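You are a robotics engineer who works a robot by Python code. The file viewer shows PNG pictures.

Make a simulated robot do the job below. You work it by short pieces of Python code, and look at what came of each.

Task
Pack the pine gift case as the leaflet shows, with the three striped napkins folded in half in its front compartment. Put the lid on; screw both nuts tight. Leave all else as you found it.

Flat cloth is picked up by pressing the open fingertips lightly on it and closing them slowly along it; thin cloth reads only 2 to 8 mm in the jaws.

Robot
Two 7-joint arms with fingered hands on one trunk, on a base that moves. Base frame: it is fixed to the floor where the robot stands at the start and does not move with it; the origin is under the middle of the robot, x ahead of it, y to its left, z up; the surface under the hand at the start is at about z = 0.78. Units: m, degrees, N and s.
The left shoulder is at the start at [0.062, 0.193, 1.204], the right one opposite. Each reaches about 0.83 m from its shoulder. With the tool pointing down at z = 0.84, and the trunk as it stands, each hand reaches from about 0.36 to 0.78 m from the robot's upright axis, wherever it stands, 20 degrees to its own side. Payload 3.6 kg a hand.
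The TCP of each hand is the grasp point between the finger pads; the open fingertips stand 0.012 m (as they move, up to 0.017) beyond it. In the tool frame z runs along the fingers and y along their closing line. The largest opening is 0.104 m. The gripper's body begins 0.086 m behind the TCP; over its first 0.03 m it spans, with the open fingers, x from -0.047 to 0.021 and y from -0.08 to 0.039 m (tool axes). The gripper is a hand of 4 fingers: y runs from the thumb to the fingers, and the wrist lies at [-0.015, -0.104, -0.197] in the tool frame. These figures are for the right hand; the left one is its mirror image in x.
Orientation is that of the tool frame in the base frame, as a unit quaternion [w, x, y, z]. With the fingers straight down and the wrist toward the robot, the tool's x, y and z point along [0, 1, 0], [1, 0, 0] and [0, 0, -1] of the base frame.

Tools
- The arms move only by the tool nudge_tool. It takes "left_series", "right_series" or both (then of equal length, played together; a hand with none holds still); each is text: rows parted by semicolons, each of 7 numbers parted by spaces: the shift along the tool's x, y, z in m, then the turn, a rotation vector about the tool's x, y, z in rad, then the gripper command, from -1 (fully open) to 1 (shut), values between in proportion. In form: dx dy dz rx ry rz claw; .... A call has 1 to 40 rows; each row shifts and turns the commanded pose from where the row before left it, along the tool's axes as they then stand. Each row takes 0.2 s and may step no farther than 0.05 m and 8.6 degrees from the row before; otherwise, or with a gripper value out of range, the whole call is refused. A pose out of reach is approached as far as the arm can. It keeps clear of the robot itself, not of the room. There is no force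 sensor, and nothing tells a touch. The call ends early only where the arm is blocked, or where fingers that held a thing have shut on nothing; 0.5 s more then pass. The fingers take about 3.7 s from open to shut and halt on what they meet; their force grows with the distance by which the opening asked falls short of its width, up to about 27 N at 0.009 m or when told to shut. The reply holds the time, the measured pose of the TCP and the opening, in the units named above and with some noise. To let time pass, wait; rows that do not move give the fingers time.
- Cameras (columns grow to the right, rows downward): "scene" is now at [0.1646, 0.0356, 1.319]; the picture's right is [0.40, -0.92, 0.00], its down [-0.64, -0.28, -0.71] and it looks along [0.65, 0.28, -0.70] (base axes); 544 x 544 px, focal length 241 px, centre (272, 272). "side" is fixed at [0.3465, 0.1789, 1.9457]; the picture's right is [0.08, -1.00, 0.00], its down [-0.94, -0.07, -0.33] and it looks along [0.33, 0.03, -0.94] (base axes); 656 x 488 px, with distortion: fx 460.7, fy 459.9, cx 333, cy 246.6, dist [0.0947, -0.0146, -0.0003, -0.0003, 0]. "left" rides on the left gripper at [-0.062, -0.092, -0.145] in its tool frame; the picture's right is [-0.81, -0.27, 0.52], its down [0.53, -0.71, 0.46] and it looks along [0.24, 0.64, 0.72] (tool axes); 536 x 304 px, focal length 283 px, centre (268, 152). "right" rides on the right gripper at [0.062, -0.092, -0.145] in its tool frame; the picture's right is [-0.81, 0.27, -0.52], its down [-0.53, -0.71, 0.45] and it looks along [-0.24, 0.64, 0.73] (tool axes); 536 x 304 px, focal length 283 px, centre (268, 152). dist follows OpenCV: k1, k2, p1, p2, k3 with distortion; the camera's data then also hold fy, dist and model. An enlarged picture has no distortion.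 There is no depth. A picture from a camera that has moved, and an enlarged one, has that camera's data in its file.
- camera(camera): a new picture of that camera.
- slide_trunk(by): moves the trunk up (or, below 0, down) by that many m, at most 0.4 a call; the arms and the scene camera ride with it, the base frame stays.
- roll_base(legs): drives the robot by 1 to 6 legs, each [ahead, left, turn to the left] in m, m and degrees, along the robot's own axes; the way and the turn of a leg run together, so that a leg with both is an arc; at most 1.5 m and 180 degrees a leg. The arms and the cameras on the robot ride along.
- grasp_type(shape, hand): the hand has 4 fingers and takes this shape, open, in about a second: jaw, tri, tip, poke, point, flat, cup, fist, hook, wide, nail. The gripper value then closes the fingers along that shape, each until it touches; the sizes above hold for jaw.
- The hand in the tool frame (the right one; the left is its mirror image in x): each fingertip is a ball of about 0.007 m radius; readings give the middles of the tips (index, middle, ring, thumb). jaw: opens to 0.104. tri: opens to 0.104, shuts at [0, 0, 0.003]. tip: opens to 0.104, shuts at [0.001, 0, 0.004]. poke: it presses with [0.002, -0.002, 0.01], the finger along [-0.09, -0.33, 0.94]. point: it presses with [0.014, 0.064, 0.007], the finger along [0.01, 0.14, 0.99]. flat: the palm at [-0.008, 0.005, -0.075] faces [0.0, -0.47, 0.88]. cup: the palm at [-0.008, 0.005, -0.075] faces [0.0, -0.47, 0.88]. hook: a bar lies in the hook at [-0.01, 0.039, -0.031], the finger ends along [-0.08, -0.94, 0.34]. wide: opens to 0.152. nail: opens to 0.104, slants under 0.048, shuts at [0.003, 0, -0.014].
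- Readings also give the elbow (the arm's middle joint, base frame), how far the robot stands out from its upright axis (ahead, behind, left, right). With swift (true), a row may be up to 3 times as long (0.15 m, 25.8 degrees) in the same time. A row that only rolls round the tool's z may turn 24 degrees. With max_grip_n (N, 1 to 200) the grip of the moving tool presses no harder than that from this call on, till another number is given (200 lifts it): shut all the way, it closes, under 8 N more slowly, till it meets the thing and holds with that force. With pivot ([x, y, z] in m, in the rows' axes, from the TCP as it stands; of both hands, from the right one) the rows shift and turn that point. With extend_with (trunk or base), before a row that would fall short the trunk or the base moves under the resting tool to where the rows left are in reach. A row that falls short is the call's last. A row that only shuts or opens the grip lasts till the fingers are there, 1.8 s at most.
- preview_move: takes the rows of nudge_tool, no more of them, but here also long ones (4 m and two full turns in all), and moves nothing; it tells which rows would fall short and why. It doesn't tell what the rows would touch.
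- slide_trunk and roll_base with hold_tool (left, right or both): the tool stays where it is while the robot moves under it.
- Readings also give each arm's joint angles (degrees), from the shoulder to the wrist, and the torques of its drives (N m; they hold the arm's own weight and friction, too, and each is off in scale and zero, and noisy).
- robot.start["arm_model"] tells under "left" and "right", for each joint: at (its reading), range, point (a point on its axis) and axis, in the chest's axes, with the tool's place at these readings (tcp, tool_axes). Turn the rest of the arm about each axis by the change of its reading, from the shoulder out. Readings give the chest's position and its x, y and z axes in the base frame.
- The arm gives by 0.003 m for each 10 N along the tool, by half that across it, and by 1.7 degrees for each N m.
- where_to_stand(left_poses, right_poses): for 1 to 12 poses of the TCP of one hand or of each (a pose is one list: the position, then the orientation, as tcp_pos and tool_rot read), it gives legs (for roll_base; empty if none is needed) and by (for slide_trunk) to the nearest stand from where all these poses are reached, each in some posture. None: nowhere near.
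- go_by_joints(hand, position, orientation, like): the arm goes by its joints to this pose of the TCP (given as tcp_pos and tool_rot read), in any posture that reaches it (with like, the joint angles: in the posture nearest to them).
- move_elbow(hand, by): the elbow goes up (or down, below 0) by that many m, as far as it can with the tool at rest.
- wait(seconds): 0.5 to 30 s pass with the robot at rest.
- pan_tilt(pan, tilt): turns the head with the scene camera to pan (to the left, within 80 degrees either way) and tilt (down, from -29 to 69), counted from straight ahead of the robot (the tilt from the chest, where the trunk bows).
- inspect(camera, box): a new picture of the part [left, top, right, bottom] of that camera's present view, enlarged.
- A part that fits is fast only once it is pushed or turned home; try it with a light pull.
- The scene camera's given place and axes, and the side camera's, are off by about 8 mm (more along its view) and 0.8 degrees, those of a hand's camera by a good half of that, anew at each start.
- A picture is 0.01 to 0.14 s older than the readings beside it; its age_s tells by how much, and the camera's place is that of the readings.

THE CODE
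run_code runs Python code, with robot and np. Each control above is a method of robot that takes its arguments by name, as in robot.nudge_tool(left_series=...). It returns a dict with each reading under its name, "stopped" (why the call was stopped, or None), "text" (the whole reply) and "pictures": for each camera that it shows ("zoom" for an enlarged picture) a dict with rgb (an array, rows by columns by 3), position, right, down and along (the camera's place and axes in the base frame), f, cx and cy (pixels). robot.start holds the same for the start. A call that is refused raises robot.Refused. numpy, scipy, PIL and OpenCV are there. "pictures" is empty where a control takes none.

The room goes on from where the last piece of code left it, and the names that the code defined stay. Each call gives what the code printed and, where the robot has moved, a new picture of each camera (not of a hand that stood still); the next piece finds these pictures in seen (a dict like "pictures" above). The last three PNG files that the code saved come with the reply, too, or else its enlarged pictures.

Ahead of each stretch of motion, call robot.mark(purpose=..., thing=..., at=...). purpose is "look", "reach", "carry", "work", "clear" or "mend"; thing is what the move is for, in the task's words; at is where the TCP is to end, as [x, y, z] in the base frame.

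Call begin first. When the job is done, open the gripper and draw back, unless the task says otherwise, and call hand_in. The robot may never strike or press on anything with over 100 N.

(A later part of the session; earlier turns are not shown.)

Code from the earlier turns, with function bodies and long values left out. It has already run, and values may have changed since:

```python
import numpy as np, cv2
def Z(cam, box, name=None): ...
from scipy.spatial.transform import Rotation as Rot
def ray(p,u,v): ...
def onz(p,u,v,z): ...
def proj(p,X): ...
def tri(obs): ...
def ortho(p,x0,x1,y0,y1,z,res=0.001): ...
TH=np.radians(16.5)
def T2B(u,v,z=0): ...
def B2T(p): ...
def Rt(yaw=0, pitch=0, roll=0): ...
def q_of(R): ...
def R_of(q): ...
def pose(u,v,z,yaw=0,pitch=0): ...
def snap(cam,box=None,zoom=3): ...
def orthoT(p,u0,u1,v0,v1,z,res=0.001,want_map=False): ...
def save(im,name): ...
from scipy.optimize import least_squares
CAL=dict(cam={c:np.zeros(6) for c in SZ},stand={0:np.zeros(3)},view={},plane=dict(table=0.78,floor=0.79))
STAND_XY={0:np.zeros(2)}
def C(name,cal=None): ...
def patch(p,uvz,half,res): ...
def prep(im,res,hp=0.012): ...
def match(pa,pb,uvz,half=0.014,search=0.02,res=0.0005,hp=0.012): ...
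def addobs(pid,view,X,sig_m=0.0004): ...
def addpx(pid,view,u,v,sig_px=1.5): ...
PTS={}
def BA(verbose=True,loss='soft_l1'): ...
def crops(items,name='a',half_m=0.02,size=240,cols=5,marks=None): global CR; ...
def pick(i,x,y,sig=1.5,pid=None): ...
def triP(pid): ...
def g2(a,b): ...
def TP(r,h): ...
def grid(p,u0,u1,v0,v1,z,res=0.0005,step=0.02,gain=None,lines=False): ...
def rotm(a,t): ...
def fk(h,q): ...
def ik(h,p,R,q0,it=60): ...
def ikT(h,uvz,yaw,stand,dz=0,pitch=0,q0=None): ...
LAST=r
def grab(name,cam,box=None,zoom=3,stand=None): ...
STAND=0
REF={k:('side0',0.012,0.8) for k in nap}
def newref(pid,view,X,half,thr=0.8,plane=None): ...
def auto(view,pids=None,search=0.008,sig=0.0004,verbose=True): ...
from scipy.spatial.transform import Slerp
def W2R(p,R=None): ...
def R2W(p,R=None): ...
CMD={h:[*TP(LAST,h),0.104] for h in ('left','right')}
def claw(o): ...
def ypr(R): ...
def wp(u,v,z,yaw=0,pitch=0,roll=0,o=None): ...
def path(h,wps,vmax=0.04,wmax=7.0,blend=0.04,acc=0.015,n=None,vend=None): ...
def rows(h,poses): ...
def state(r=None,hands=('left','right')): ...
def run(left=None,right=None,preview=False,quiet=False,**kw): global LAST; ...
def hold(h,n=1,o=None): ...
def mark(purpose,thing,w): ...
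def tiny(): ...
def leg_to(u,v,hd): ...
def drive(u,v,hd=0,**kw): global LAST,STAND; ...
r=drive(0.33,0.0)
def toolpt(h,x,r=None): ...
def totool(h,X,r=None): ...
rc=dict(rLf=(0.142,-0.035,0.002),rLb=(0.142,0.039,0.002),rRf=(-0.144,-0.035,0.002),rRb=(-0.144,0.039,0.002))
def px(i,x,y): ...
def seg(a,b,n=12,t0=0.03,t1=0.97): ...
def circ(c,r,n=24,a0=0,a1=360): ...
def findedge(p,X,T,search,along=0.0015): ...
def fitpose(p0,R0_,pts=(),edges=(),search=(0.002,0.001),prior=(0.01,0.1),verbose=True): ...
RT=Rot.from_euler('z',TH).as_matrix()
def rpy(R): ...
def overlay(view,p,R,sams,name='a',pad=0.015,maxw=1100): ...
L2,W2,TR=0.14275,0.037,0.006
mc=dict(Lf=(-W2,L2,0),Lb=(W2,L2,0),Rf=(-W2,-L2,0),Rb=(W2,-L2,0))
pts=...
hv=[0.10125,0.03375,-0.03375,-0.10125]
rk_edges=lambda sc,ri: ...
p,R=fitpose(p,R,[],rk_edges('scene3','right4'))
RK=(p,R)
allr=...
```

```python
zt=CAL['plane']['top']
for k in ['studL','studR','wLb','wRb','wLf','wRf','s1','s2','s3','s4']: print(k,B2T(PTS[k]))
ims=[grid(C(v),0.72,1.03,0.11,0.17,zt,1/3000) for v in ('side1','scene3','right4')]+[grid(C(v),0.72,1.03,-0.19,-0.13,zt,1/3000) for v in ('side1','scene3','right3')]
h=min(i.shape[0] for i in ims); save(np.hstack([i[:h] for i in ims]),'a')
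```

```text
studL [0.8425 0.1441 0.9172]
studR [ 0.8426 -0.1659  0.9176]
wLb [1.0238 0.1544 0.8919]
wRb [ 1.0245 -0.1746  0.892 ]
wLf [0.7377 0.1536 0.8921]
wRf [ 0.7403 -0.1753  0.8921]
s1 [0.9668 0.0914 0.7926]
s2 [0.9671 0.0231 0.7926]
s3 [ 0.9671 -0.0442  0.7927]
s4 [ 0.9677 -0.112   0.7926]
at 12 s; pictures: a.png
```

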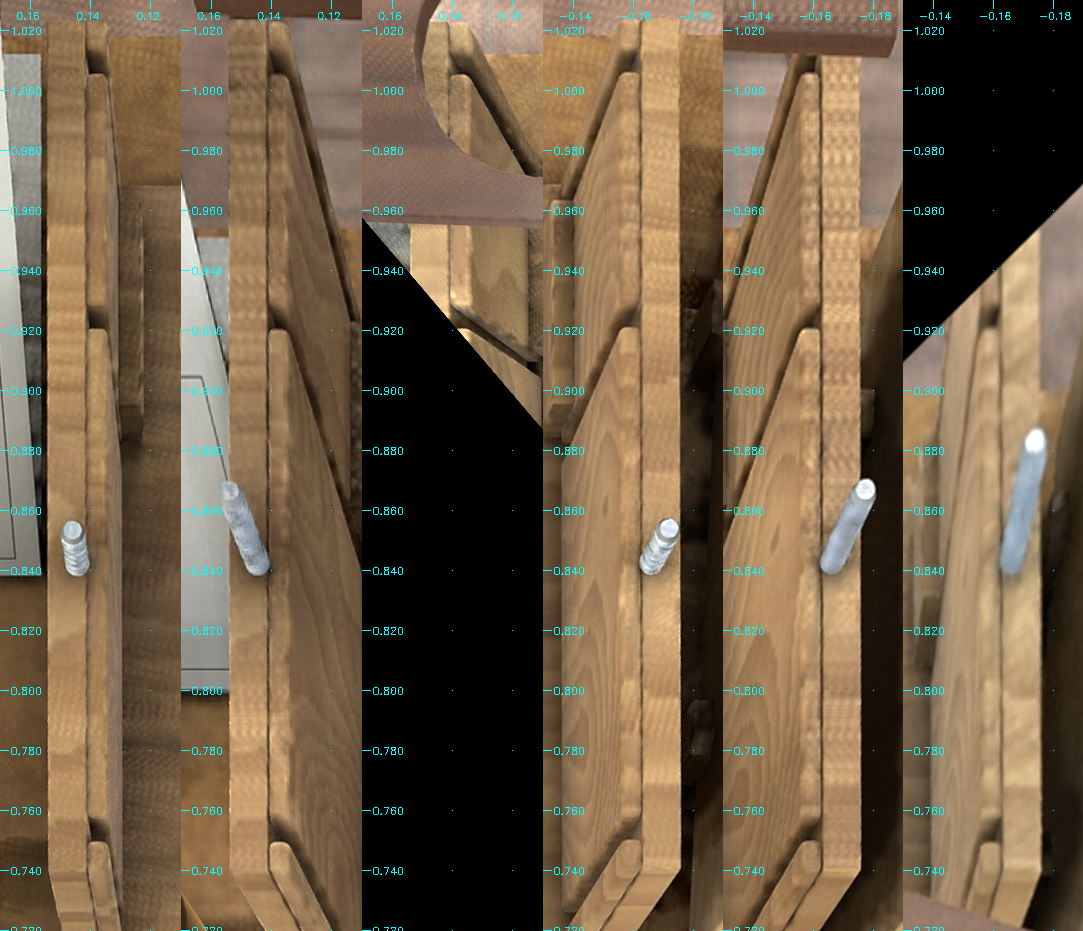

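```python
def inhand(h,p,R,r=None):
    tp,tR=R2W(*TP(r or LAST,h)); return tR.T@(p-tp),tR.T@R
def objwp(ih,u,v,z,rx=0,ry=0,rz=0,o=None):
    R=RT@Rot.from_euler('xyz',[rx,ry,rz],degrees=True).as_matrix(); tR=R@ih[1].T; tp=T2B(u,v,z)-tR@ih[0]
    p,Rr=W2R(tp,tR); return (p,Rr,o)
def objnow(h,ih):
    tp,tR=R2W(*TP(LAST,h)); return tp+tR@ih[0],tR@ih[1]
IH=inhand('right',*RK)
CU,CV=0.9673,-0.0107
mark('carry','jar rack',objwp(IH,CU,CV,0.825))
w=objwp(IH,CU,CV,0.904,0,0.3,0.1)
r=run(right=path('right',[w],vmax=0.025,acc=0.01))
grab('scene4','scene',[185,110,375,270],6); grab('right5','right',None,3)
auto('scene4'); auto('right5')
p,R=objnow('right',IH); print(B2T(p),rpy(R))
L2=0.1431
mc=dict(Lf=(-W2,L2,0),Lb=(W2,L2,0),Rf=(-W2,-L2,0),Rb=(W2,-L2,0))
p,R=fitpose(p,R,[],rk_edges('scene4','right5'),search=(0.0012,0.0008)); print(B2T(p),rpy(R),totool('right',p))
overlay('scene4',p,R,allr,'a',pad=0.03); overlay('right5',p,R,allr,'b')
```

```text
NOTE ["right joints allow a turn about the tool's z of: [70.0, -80.0]"]
right uvz [ 0.967  -0.008   0.9035] ypr [2.5 1.2 0.1] open 0.075 err_uvz_mm [-0.3  0.3  0.3] rot 0.16 q [ 92.  17. -74.  77.  35. -72.  58.] elb [ 0.68 -0.25  1.09]
t 13.4 stopped None base [0.3148, 0.0901, 16.9] chest [0.3561, 0.1072, 1.2125]
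scene4 s1:0.0,0.1(0.90) s2:-0.0,0.1(0.83)
right5 s2:0.1,0.0(0.65)
[ 0.967  -0.0104  0.9043] [0.15 0.29 0.07]
pts res mm []
scene4 n12 0.35±0.41 | scene4 n2 -1.00±0.32 | scene4 n12 0.00±0.04 | scene4 n10 0.00±0.07 | scene4 n24 0.00±0.27 | right5 n11 -0.16±0.29 | right5 n14 -0.03±0.03 | right5 n12 0.54±0.10 | right5 n12 -0.17±0.27 | right5 n12 -0.27±0.59
[ 0.9676 -0.0103  0.9039] [1.09 0.04 0.4 ] [-0.0023  0.0005 -0.0004]
at 13 s; pictures: scene, right, side, a.png, b.png
```

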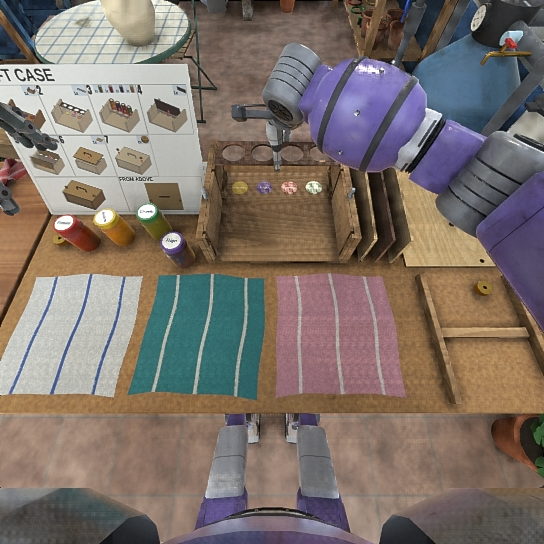

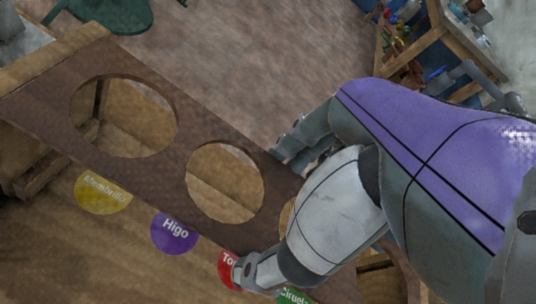

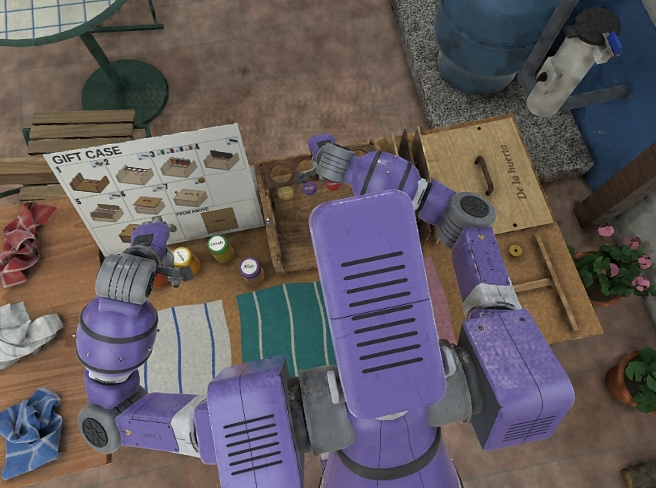

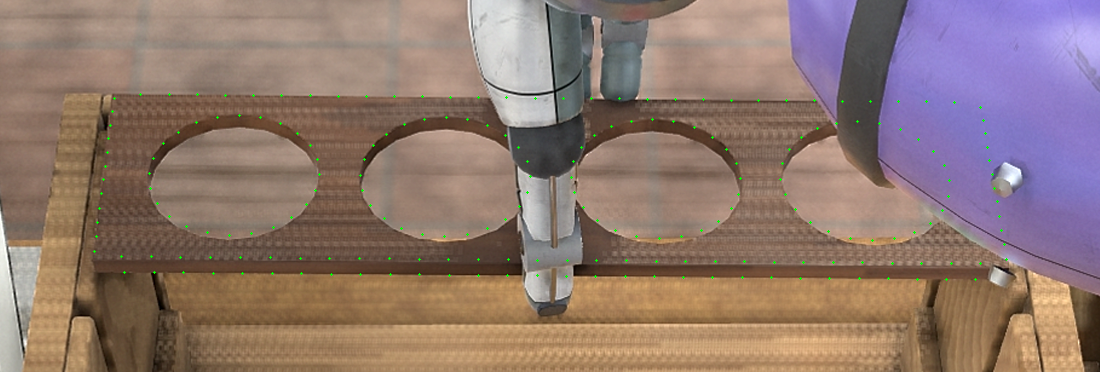

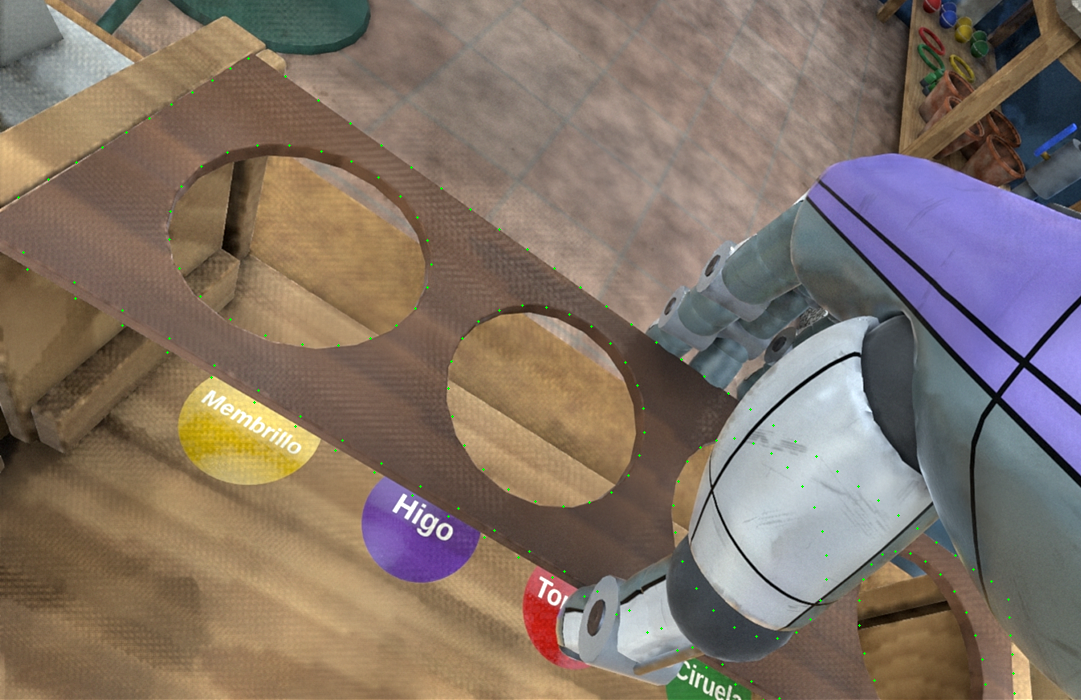

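```python
IH2=inhand('right',p,R); IH=((IH[0]+IH2[0])/2,Slerp([0,1],Rot.from_matrix([IH[1],IH2[1]]))(0.5).as_matrix())
w=objwp(IH,CU,CV,0.828,0,0,0.1)
r=run(right=path('right',[w],vmax=0.014,acc=0.006))
grab('scene5','scene',[185,130,375,230],6); grab('right6','right',None,3)
p,R=objnow('right',IH); print(B2T(p),rpy(R))
p,R=fitpose(p,R,[],rk_edges('scene5','right6'),search=(0.0012,0.0008)); print(B2T(p),rpy(R),totool('right',p))
overlay('scene5',p,R,allr,'a',pad=0.03); overlay('right6',p,R,allr,'b')
```

```text
NOTE ["right joints allow a turn about the tool's z of: [60.0, -70.0]"]
right uvz [ 0.9673 -0.0082  0.8275] ypr [ 2.5  1.2 -0.5] open 0.075 err_uvz_mm [0.3 0.1 0.1] rot 0.16 q [ 86.  14. -77.  68.  30. -63.  60.] elb [ 0.66 -0.24  1.06]
t 15.2 stopped None base [0.3148, 0.0901, 16.9] chest [0.356, 0.1072, 1.2131]
[ 0.9677 -0.0106  0.8281] [-0.04  0.09  0.23]
pts res mm []
scene5 n11 0.01±0.56 | scene5 n3 -0.47±0.83 | scene5 n12 -0.01±0.49 | scene5 n7 0.12±0.06 | scene5 n20 0.02±0.52 | right6 n10 0.23±0.34 | right6 n13 -0.10±0.04 | right6 n13 0.33±0.10 | right6 n7 0.15±0.41 | right6 n11 -0.44±0.42
[ 0.9682 -0.0107  0.8273] [-1.02  0.51  0.66] [-0.0025  0.0007  0.0002]
at 15 s; pictures: scene, right, side, a.png, b.png
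```

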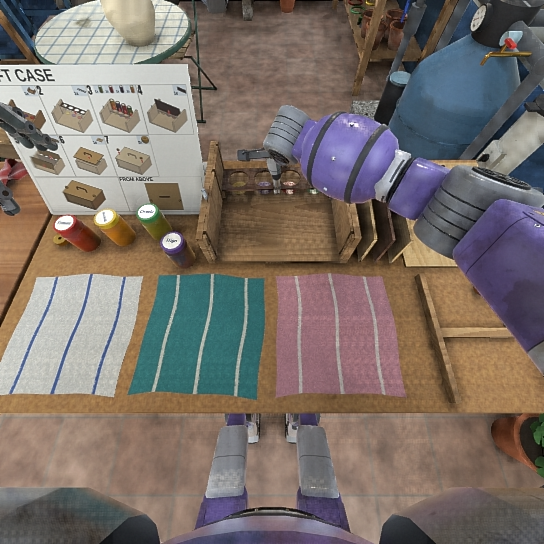

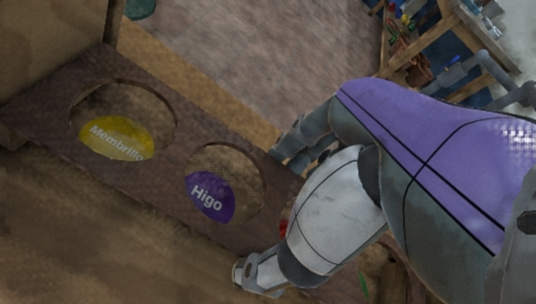

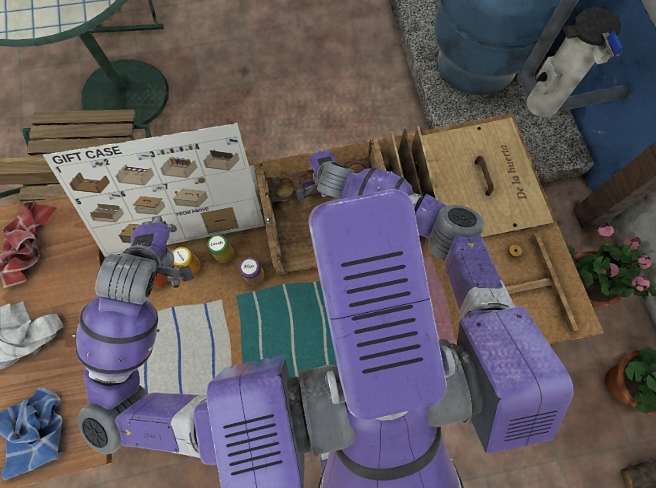

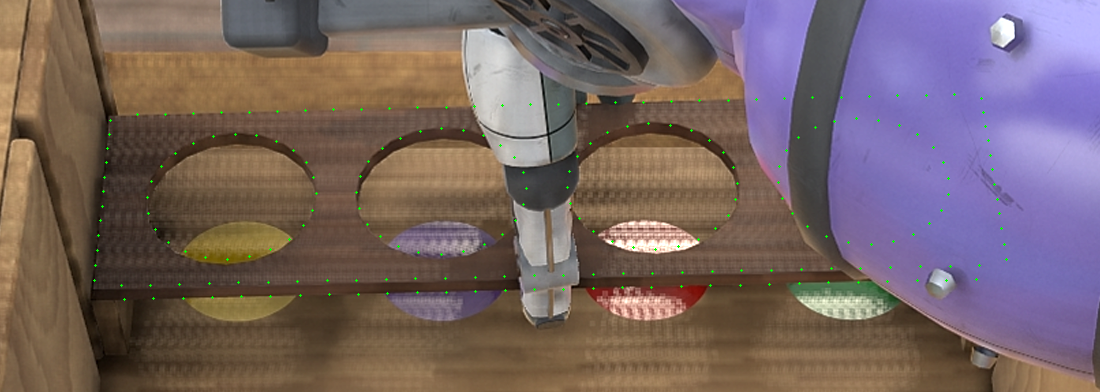

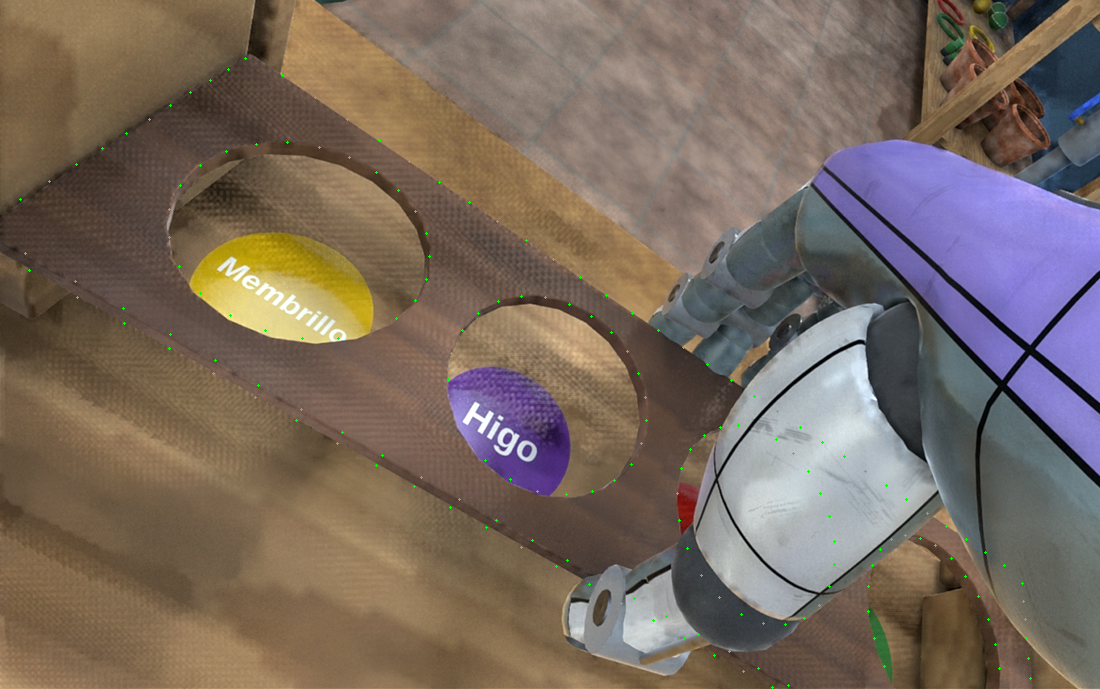

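```python
w=objwp(IH,CU-0.0004,CV,0.8238,0,0,-0.1)
r=run(right=path('right',[w],vmax=0.005,acc=0.005))
grab('scene5','scene',[185,130,375,230],6); grab('right6','right',None,3); grab('side5','side',[245,150,355,232],6)
ims=[grid(C(v),0.915,1.02,-0.17,0.15,0.825,1/3000,step=0.01) for v in ('side5','scene5','right6')]
save(np.vstack(ims),'a')
```

```text
NOTE ["right joints allow a turn about the tool's z of: [60.0, -70.0]"]
right uvz [ 0.9663 -0.0081  0.8242] ypr [ 2.5  1.2 -0.5] open 0.075 err_uvz_mm [-0.3  0.2  1. ] rot 0.34 q [ 86.  14. -77.  68.  29. -62.  60.] elb [ 0.66 -0.24  1.06]
t 15.8 stopped None base [0.3148, 0.0901, 16.9] chest [0.3558, 0.1071, 1.2132]
at 16 s; pictures: scene, right, side, a.png
```

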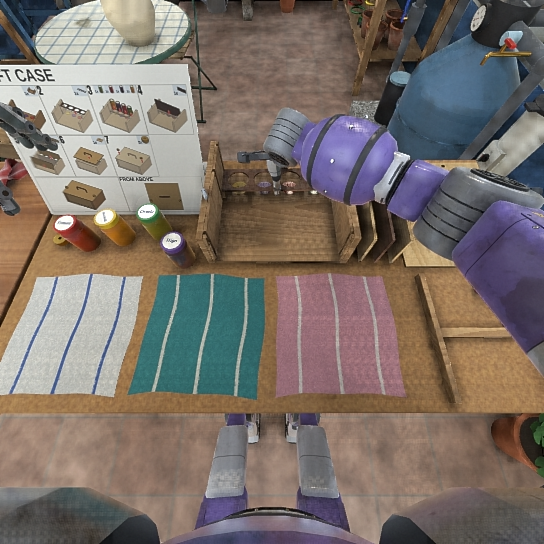

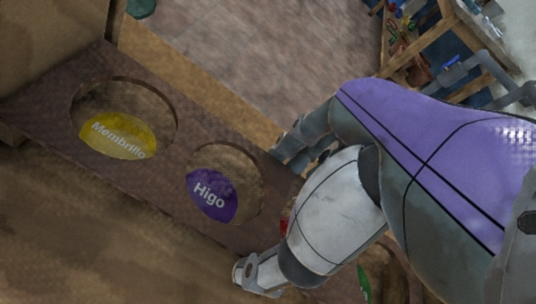

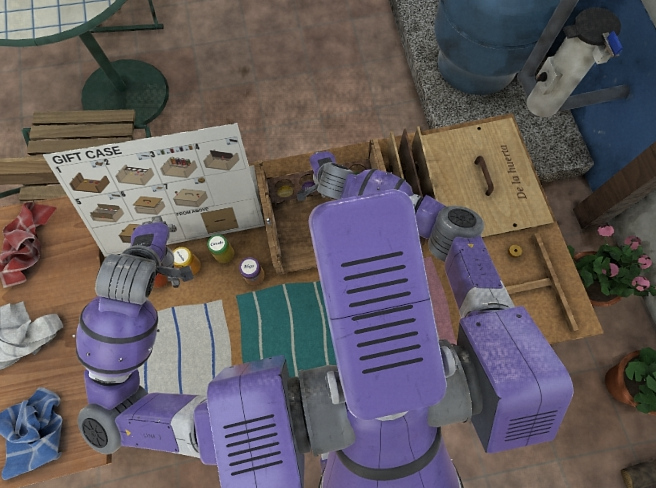

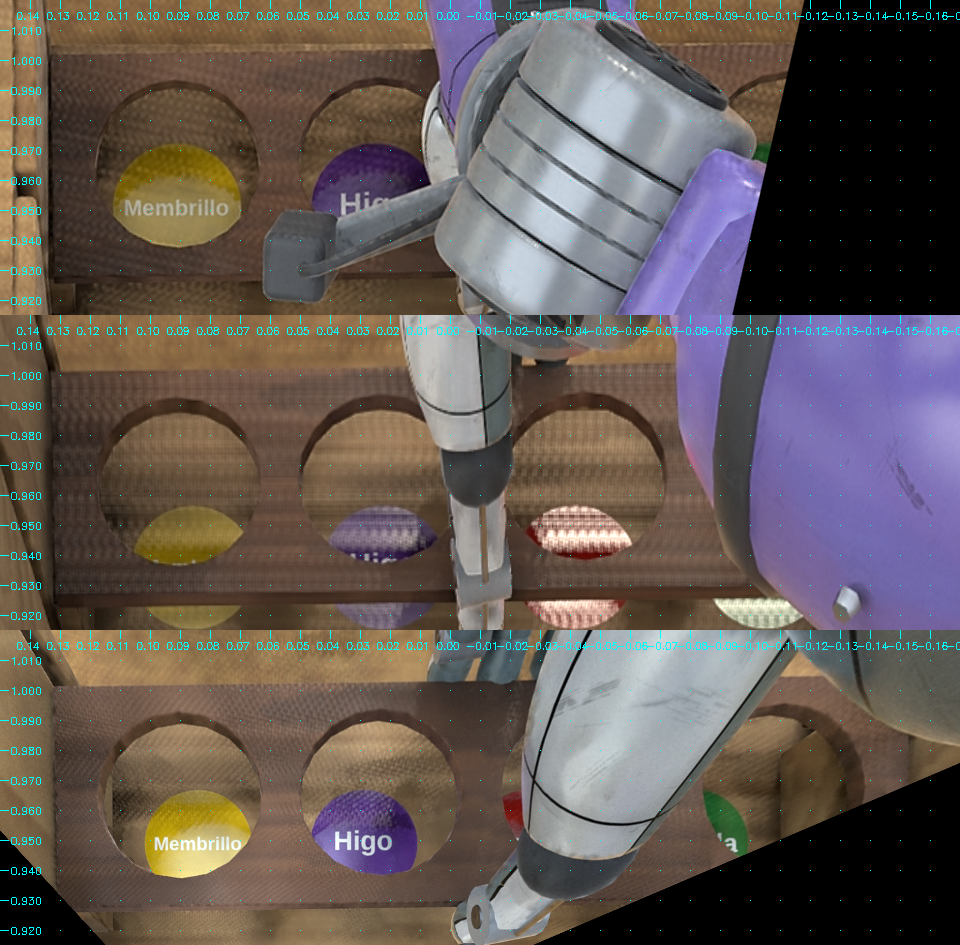

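```python
w=objwp(IH,CU+0.0003,CV,0.8245,0,0,-0.65)
r=run(right=path('right',[w],vmax=0.005,acc=0.005))
grab('scene5','scene',[185,130,375,230],6); grab('right6','right',None,3)
ims=[grid(C(v),0.915,1.02,-0.17,0.15,0.825,1/3000,step=0.01) for v in ('scene5','right6')]
save(np.vstack(ims),'a')
sc=dict(seen['scene']); sc.update(cam='scene',stand=STAND); sc=C(sc)
for a,b in [((541,73),(190,64)),((646,481),(200,213))]:
    X,e=tri([(C('side0'),*a),(sc,*b)]); print('leaflet',B2T(X),e)
for k in ['ciru','tom','higo','mem']: print(k,B2T(PTS[k]))
save(np.vstack([grid(C(v),0.70,0.87,0.17,0.57,CAL['plane']['jar'],1/2000,step=0.02) for v in ('side0','scene3','left1')]),'b')
```

```text
NOTE ["right joints allow a turn about the tool's z of: [60.0, -70.0]"]
right uvz [ 0.9669 -0.0079  0.8241] ypr [ 1.9  1.1 -0.5] open 0.075 err_uvz_mm [-0.4  0.4  0.2] rot 0.39 q [ 86.  14. -77.  68.  29. -62.  60.] elb [ 0.66 -0.24  1.06]
t 16.2 stopped None base [0.3148, 0.0901, 16.9] chest [0.3558, 0.1071, 1.2131]
leaflet [1.0372 0.162  1.0439] [0.002128610979094839, 0.002128610979094849]
leaflet [0.8546 0.1678 0.8357] [0.009583315171474125, 0.009583315171474411]
ciru [0.8277 0.2818 0.8665]
tom [0.7971 0.4563 0.8665]
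higo [0.7505 0.2129 0.8666]
mem [0.8125 0.3727 0.8665]
at 16 s; pictures: scene, side, a.png, b.png
```

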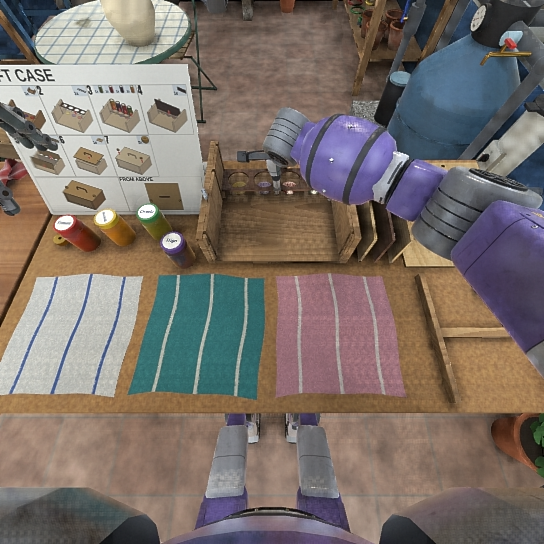

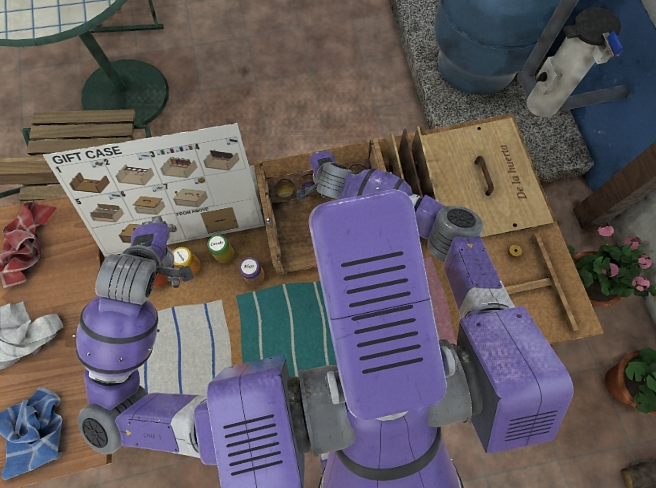

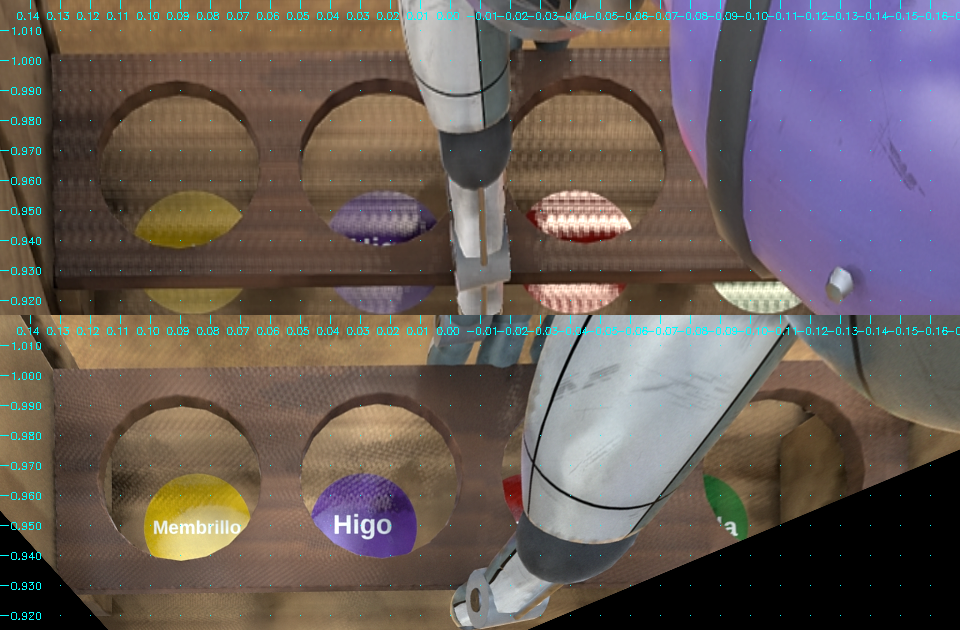

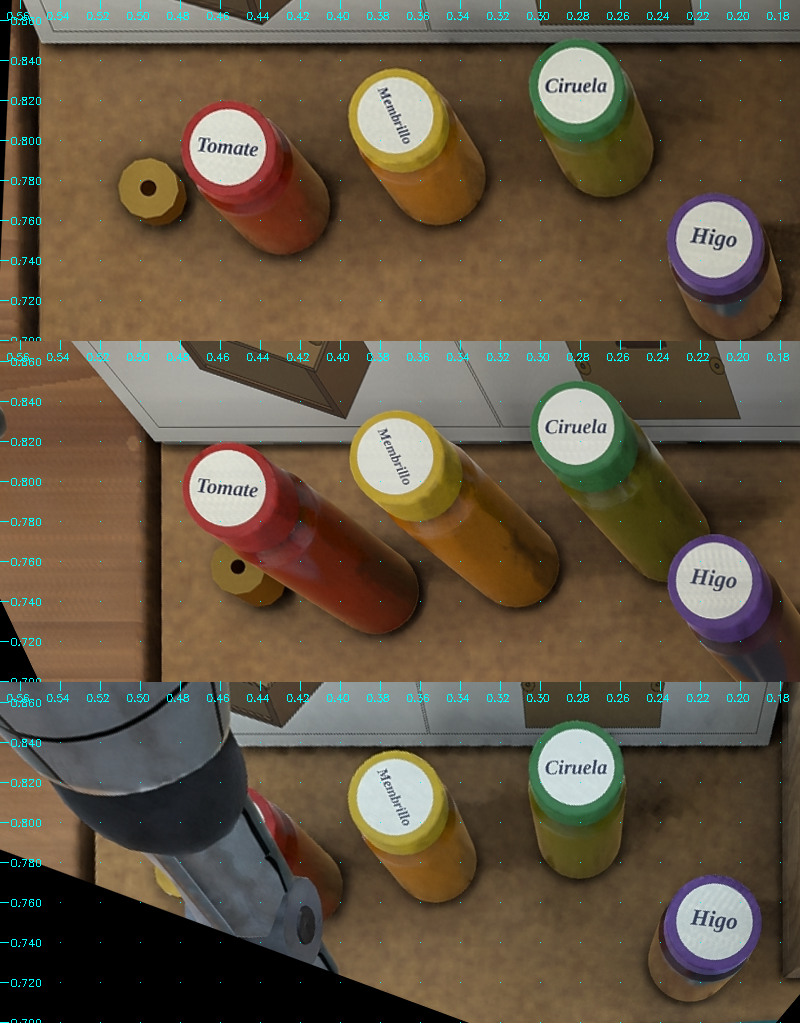

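```python
w=objwp(IH,CU+0.0006,CV,0.8243,0,0,-1.1)
park=wp(0.888,-0.25,0.985,87.5,o=0.04)
mark('clear','jar rack',park)
ps=path('right',[w],vmax=0.005,acc=0.005)+[(w[0],w[1],0.0)]+[(w[0],w[1],0.094)]
r=run(right=ps)
ps=path('right',[wp(0.967,-0.008,0.965,1.5,o=0.094),park],blend=0.05)
run(right=ps,preview=True)
r=run(right=ps); print(r['right_fingertips'])
grab('scene6','scene',[185,130,375,270],6); grab('right7','right',None,3)
auto('scene6');auto('right7')
ims=[grid(C(v),0.915,1.02,-0.17,0.15,0.825,1/3000,step=0.01) for v in ('scene6','right7')]
save(np.vstack(ims),'a')
```

```text
NOTE ["right joints allow a turn about the tool's z of: [60.0, -70.0]"]
right uvz [ 0.9673 -0.0082  0.8245] ypr [ 1.2  1.4 -0.5] open 0.0963 err_uvz_mm [-0.3  0.1  0.8] rot 0.1 q [ 86.  14. -77.  68.  28. -63.  61.] elb [ 0.66 -0.24  1.06]
t 18.1 stopped None base [0.3148, 0.0901, 16.9] chest [0.3559, 0.1071, 1.2131]
18 rows; every row is in reach
right fingertips at the last pose, as now bent (base frame): [[0.903, 0.063, 0.981], [0.92, 0.067, 0.981], [0.936, 0.072, 0.985], [0.935, -0.042, 0.982]]
NOTE ["right joints allow a turn about the tool's z of: [250.0, -50.0]"]
right uvz [ 0.888  -0.2496  0.9854] ypr [87.4  0.1 -0.2] open 0.041 err_uvz_mm [-0.   0.4  0.4] rot 0.27 q [ 95.  46. -58.  67. 106. -88. -70.] elb [ 0.61 -0.4   1.14]
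t 22.2 stopped None base [0.3148, 0.0901, 16.9] chest [0.3559, 0.1072, 1.2132]
[[0.0058, 0.0273, 0.0041], [-0.0115, 0.0273, 0.0041], [-0.0269, 0.0279, -0.0002], [-0.0009, -0.0271, 0.0033]]
scene6 
right7 p1:0.7,-1.6(0.89) p2:0.9,-1.9(0.94) t3:0.9,-2.3(0.95) t4:1.1,-2.0(0.96) t5:1.3,-2.5(0.94)
at 22 s; pictures: scene, right, side, a.png
```

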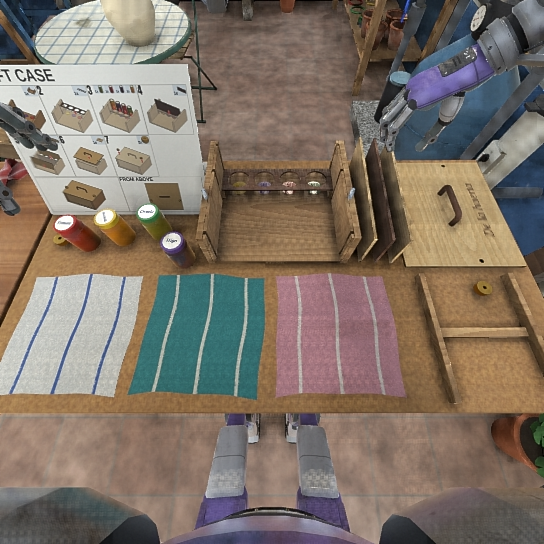

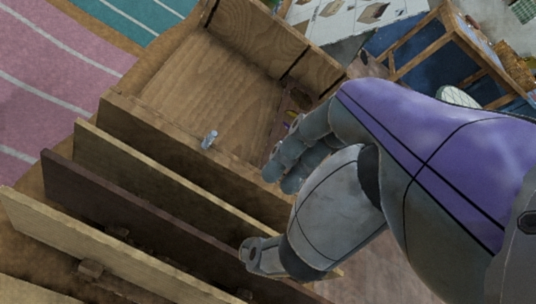

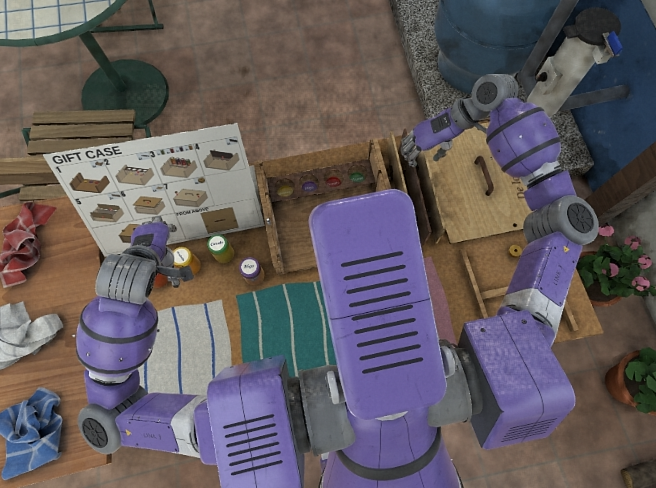

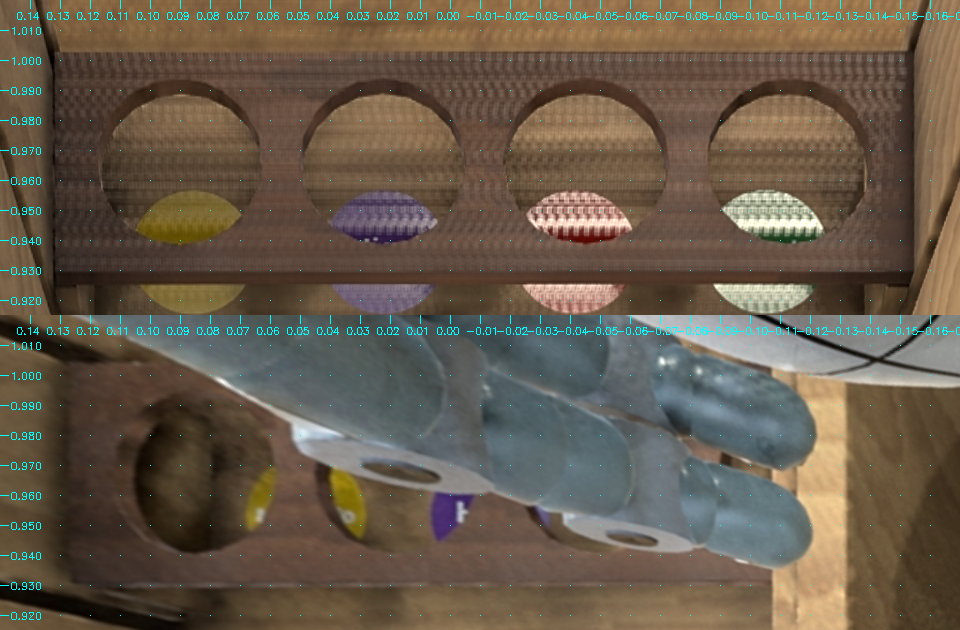

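```python
for k in ['s1','s2','s3','s4']: REF[k]=(REF[k][0],REF[k][1],0.9)
crops([(k,v,PTS[k]) for k in ['studL','studR'] for v in ['scene6','right7']]+[('studL','left1',PTS['studL'])]+[(k,'scene6',PTS[k]) for k in ['wLb','wRb','wLf','wRf']]+[('wRf','right7',PTS['wRf'])],'a',half_m=0.012)
robot.mark(purpose='reach',thing='Ciruela jar',at=[float(x) for x in wp(0.828,0.282,0.863)[0]])
r=robot.grasp_type(shape='tri',hand='left'); LAST=r; print(r['left_fingertips'],r['left_opening']); state(r)
```

```text
[[-0.0081, 0.0585, 0.0027], [0.0084, 0.0582, 0.0043], [0.0241, -0.0075, -0.0519], [0.0002, -0.06, 0.0017]] 0.102
left uvz [0.7445 0.3368 1.0536] ypr [ 0.1 -0.1 -0.1] open 0.102 err_uvz_mm [-0.1  0.   0.3] rot 0.0 q [  40.   56.   15.  132.   60. -103.   27.] elb [0.46 0.46 1.05]
right uvz [ 0.888  -0.2496  0.9856] ypr [87.3 -0.  -0.2] open 0.041 err_uvz_mm [-0.   0.4  0.6] rot 0.31 q [ 95.  46. -58.  67. 106. -88. -70.] elb [ 0.61 -0.4   1.14]
t 23.1 stopped None base [0.3148, 0.0901, 16.9] chest [0.3559, 0.1071, 1.2132]
at 23 s; pictures: scene, side, a.png
```

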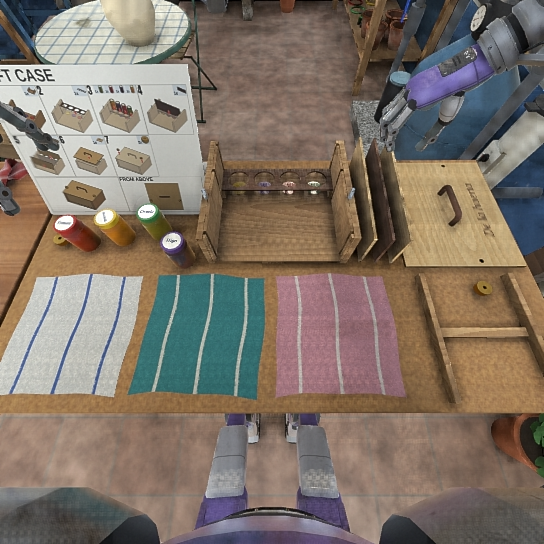

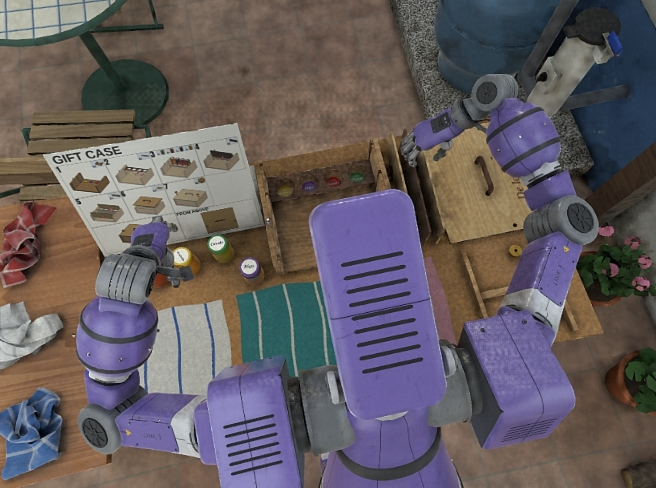

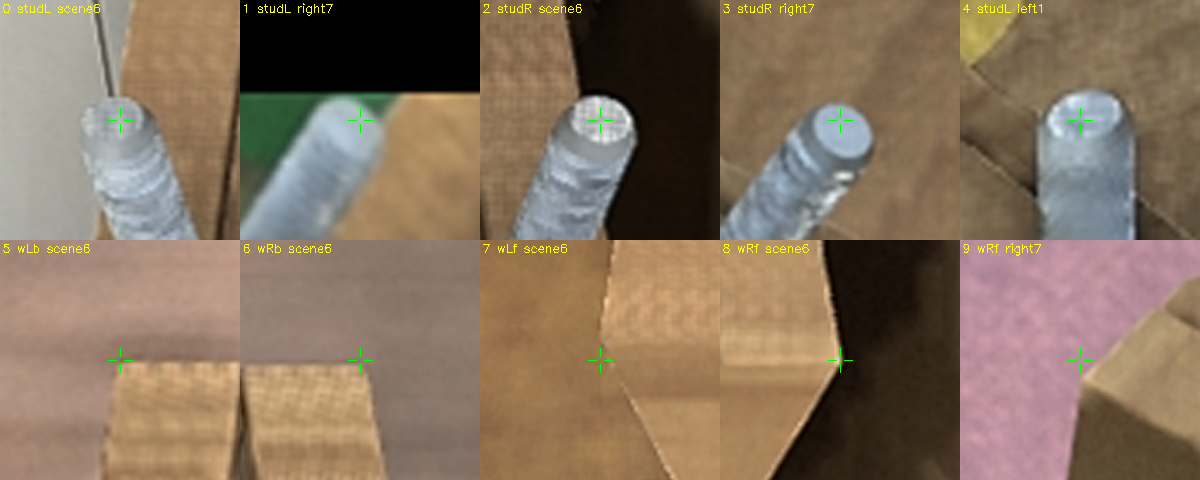

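```python
pick(0,115,118,3);pick(1,345,120,5);pick(2,602,120,2);pick(3,839,130,2);pick(4,1086,116,2)
pick(5,120,363,3);pick(6,365,366,3);pick(7,602,343,4);pick(8,839,363,4);pick(9,1084,379,4)
BA()
def jarwp(u,v,z,yaw,o=None):
    return wp(u,v,z,yaw,o=o)
J={k:B2T(PTS[k])[:2]+d for k,d in dict(ciru=(0.0003,0.0004),tom=(-0.0003,0),higo=(0.0003,0),mem=(0.0002,0)).items()}; print(J)
w=wp(*J['ciru'],0.905,-25,o=0.072)
ps=path('left',[wp(J['ciru'][0]-0.012,J['ciru'][1]+0.008,0.96,-25,o=0.072),w],blend=0.05)
r=run(left=ps); print(r['left_fingertips'])
grab('left2','left',None,2); auto('left2')
save(grid(C('left2'),0.78,0.88,0.22,0.34,CAL['plane']['jar'],1/4000,step=0.01),'a')
```

```text
rms 0.32994047283744077 n 214
scene [ 1.9 -9.  -4.9] [ 0.61 -0.16  0.1 ] sd [1.2 1.4 1.6] [0.07 0.08 0.1 ]
side [-3.3 -0.5 -8.8] [ 0.3  -0.19 -0.01] sd [2.1 2.7 2.1] [0.12 0.1  0.11]
left [ 2.5 -0.3  5.6] [ 0.02  0.05 -0.41] sd [1.3 1.6 1.8] [0.11 0.12 0.11]
right [-0.1 -2.2 -0.6] [-0.19  0.11  0.1 ] sd [1.5 1.1 1.5] [0.1  0.1  0.12]
stand 1 [0.1 0.4] 0.01 sd [1.1 0.9 1. ]
{'table': (np.float64(0.7792), np.float64(2.3)), 'floor': (np.float64(0.7929), np.float64(2.3)), 'top': (np.float64(0.8918), np.float64(2.2)), 'jar': (np.float64(0.8666), np.float64(2.2)), 'rack': (np.float64(0.8088), np.float64(0.0)), 'lid': (np.float64(0.7883), np.float64(2.3))}
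bad []
{'ciru': array([0.8284, 0.2821]), 'tom': array([0.7972, 0.4561]), 'higo': array([0.7513, 0.2128]), 'mem': array([0.8131, 0.3726])}
NOTE ["left joints allow a turn about the tool's z of: [180.0, -80.0]"]
left uvz [0.8281 0.2825 0.905 ] ypr [-25.1  -0.2  -0. ] open 0.0727 err_uvz_mm [-0.3  0.4  0. ] rot 0.18 q [ 42.  48.  -9. 110.  55. -76.  -3.] elb [0.48 0.42 1.01]
t 24.9 stopped None base [0.3148, 0.0901, 16.9] chest [0.356, 0.1072, 1.2131]
[[-0.0097, 0.043, 0.004], [0.0089, 0.0425, 0.0036], [0.0256, -0.0071, -0.0547], [-0.0001, -0.043, 0.0033]]
left2 higo:-0.5,0.1(0.88) ciru:-0.4,0.3(0.96)
at 25 s; pictures: scene, left, side, a.png
```

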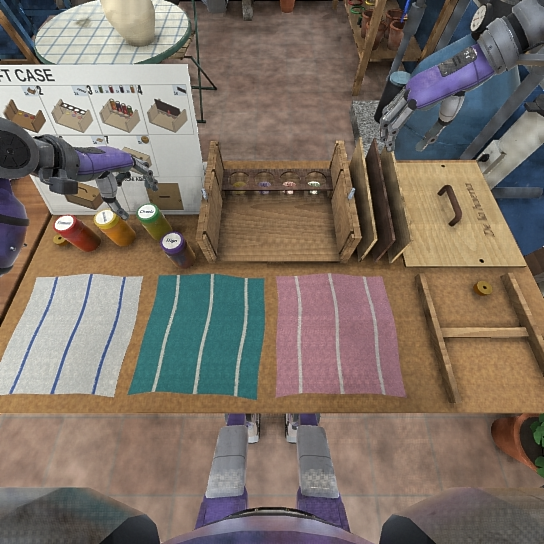

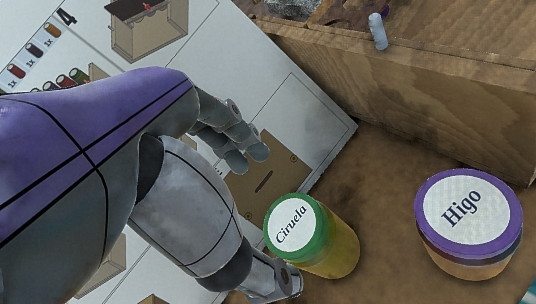

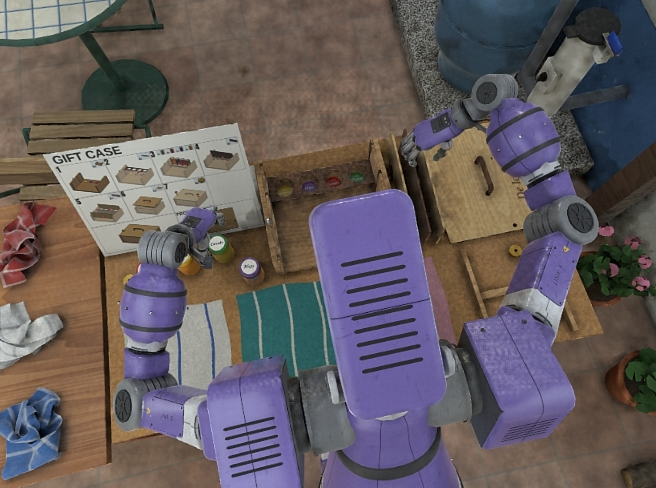

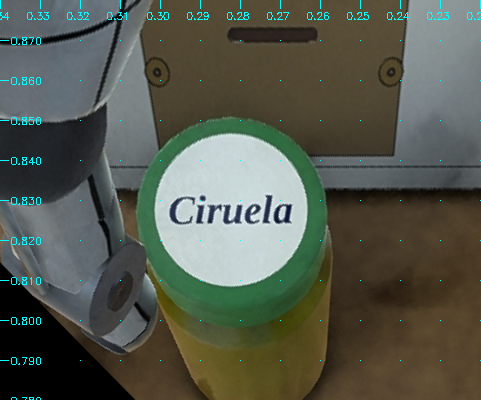

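```python
HOLE=dict(mem=(0.9678,0.0900),higo=(0.9679,0.0224),tom=(0.968,-0.0452),ciru=(0.9681,-0.1128))
JN=dict(mem='Membrillo jar',higo='Higo jar',tom='Tomate jar',ciru='Ciruela jar')
w=wp(*J['ciru'],0.863,-25,o=0.064)
r=run(left=path('left',[w],vmax=0.025,acc=0.012)+[(w[0],w[1],0.0)]*2,max_grip_n=16); print(r['left_fingertips'])
a=Z('left',[170,90,420,304],'a')
assert 0.04<r['left_opening']<0.055
for k in ['ciru','tom','higo','mem']: REF.pop(k)
mark('carry',JN['ciru'],wp(*HOLE['ciru'],0.877))
ps=path('left',[wp(J['ciru'][0],J['ciru'][1],1.02,-25),wp(0.85,0.08,1.02,-28),wp(*HOLE['ciru'],0.985,-30),wp(*HOLE['ciru'],0.925,-30)],blend=0.05,acc=0.012)
run(left=ps,preview=True)
for q in ps: print(np.round(B2T(q[0]),3),end=' ')
```

```text
NOTE ["left joints allow a turn about the tool's z of: [170.0, -230.0]"]
left uvz [0.8288 0.2822 0.8635] ypr [-25.1  -0.1   0.1] open 0.0398 err_uvz_mm [0.4 0.1 0.5] rot 0.14 q [ 38.  46. -10. 107.  53. -70.  -5.] elb [0.47 0.41 1.  ]
t 27.8 stopped None base [0.3148, 0.0901, 16.9] chest [0.356, 0.1071, 1.2131]
[[-0.009, 0.0274, 0.0046], [0.0094, 0.0273, 0.0044], [0.025, -0.0073, -0.0611], [-0.0004, -0.0298, 0.0038]]
Traceback (most recent call last):
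  File "code35", line 6, in <module>
    assert 0.04<r['left_opening']<0.055
           ^^^^^^^^^^^^^^^^^^^^^^^^^^^^
AssertionError
at 28 s; pictures: scene, left, side, a.png
```

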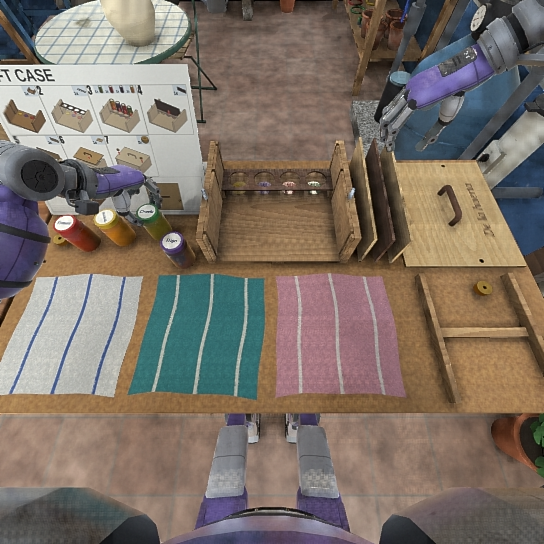

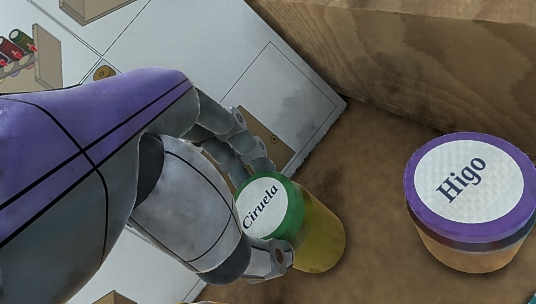

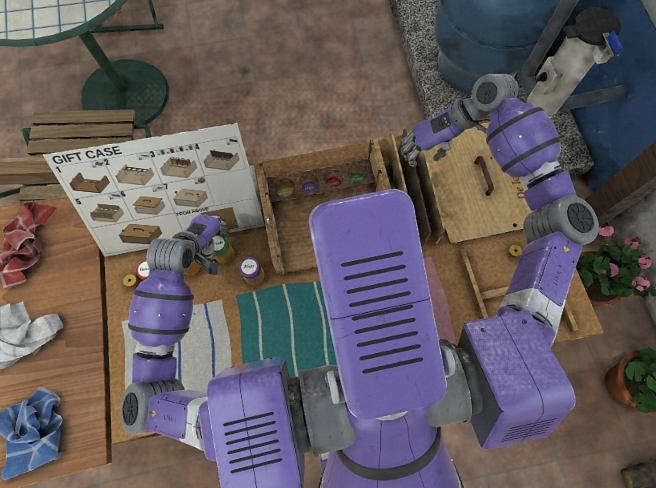

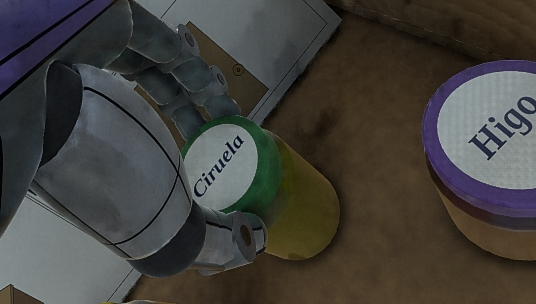

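```python
for k in ['ciru','tom','higo','mem']: REF.pop(k,None)
mark('carry',JN['ciru'],wp(*HOLE['ciru'],0.877))
ps=path('left',[wp(J['ciru'][0],J['ciru'][1],1.02,-25),wp(0.87,0.08,1.02,-28),wp(*HOLE['ciru'],0.985,-30),wp(*HOLE['ciru'],0.916,-30)],blend=0.05,acc=0.012,vend=0.008)
r=run(left=ps,preview=True)
if 'every row is in reach' in r['text']:
    r=run(left=ps); print(r['left_fingertips'])
    grab('left3','left',[170,60,536,304],3); grab('scene7','scene',[270,125,360,215],6)
    save(np.hstack([grid(C(v),0.91,1.02,-0.17,-0.06,0.832,1/4000,step=0.01) for v in ('scene7','left3')]),'a')
    save(np.hstack([grid(C(v),0.91,1.02,-0.17,-0.06,0.9192,1/4000,step=0.01) for v in ('scene7','left3')]),'b')
```

```text
20 rows; every row is in reach
left fingertips at the last pose, as now bent (base frame): [[0.984, 0.151, 0.912], [0.988, 0.169, 0.912], [0.959, 0.192, 0.977], [0.931, 0.173, 0.913]]
NOTE ["left joints allow a turn about the tool's z of: [40.0, -60.0]"]
left uvz [ 0.9682 -0.1123  0.9157] ypr [-29.9   0.2   0.1] open 0.0393 err_uvz_mm [ 0.1  0.5 -0.3] rot 0.28 q [ 93.  -2. -66.  56.  43. -62.  24.] elb [0.68 0.16 1.1 ]
t 32.4 stopped None base [0.3148, 0.0901, 16.9] chest [0.3562, 0.1072, 1.2128]
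[[-0.009, 0.0274, 0.0046], [0.0094, 0.0273, 0.0044], [0.0247, -0.0039, -0.0657], [-0.0009, -0.0297, 0.0027]]
at 32 s; pictures: scene, left, side, a.png, b.png
```

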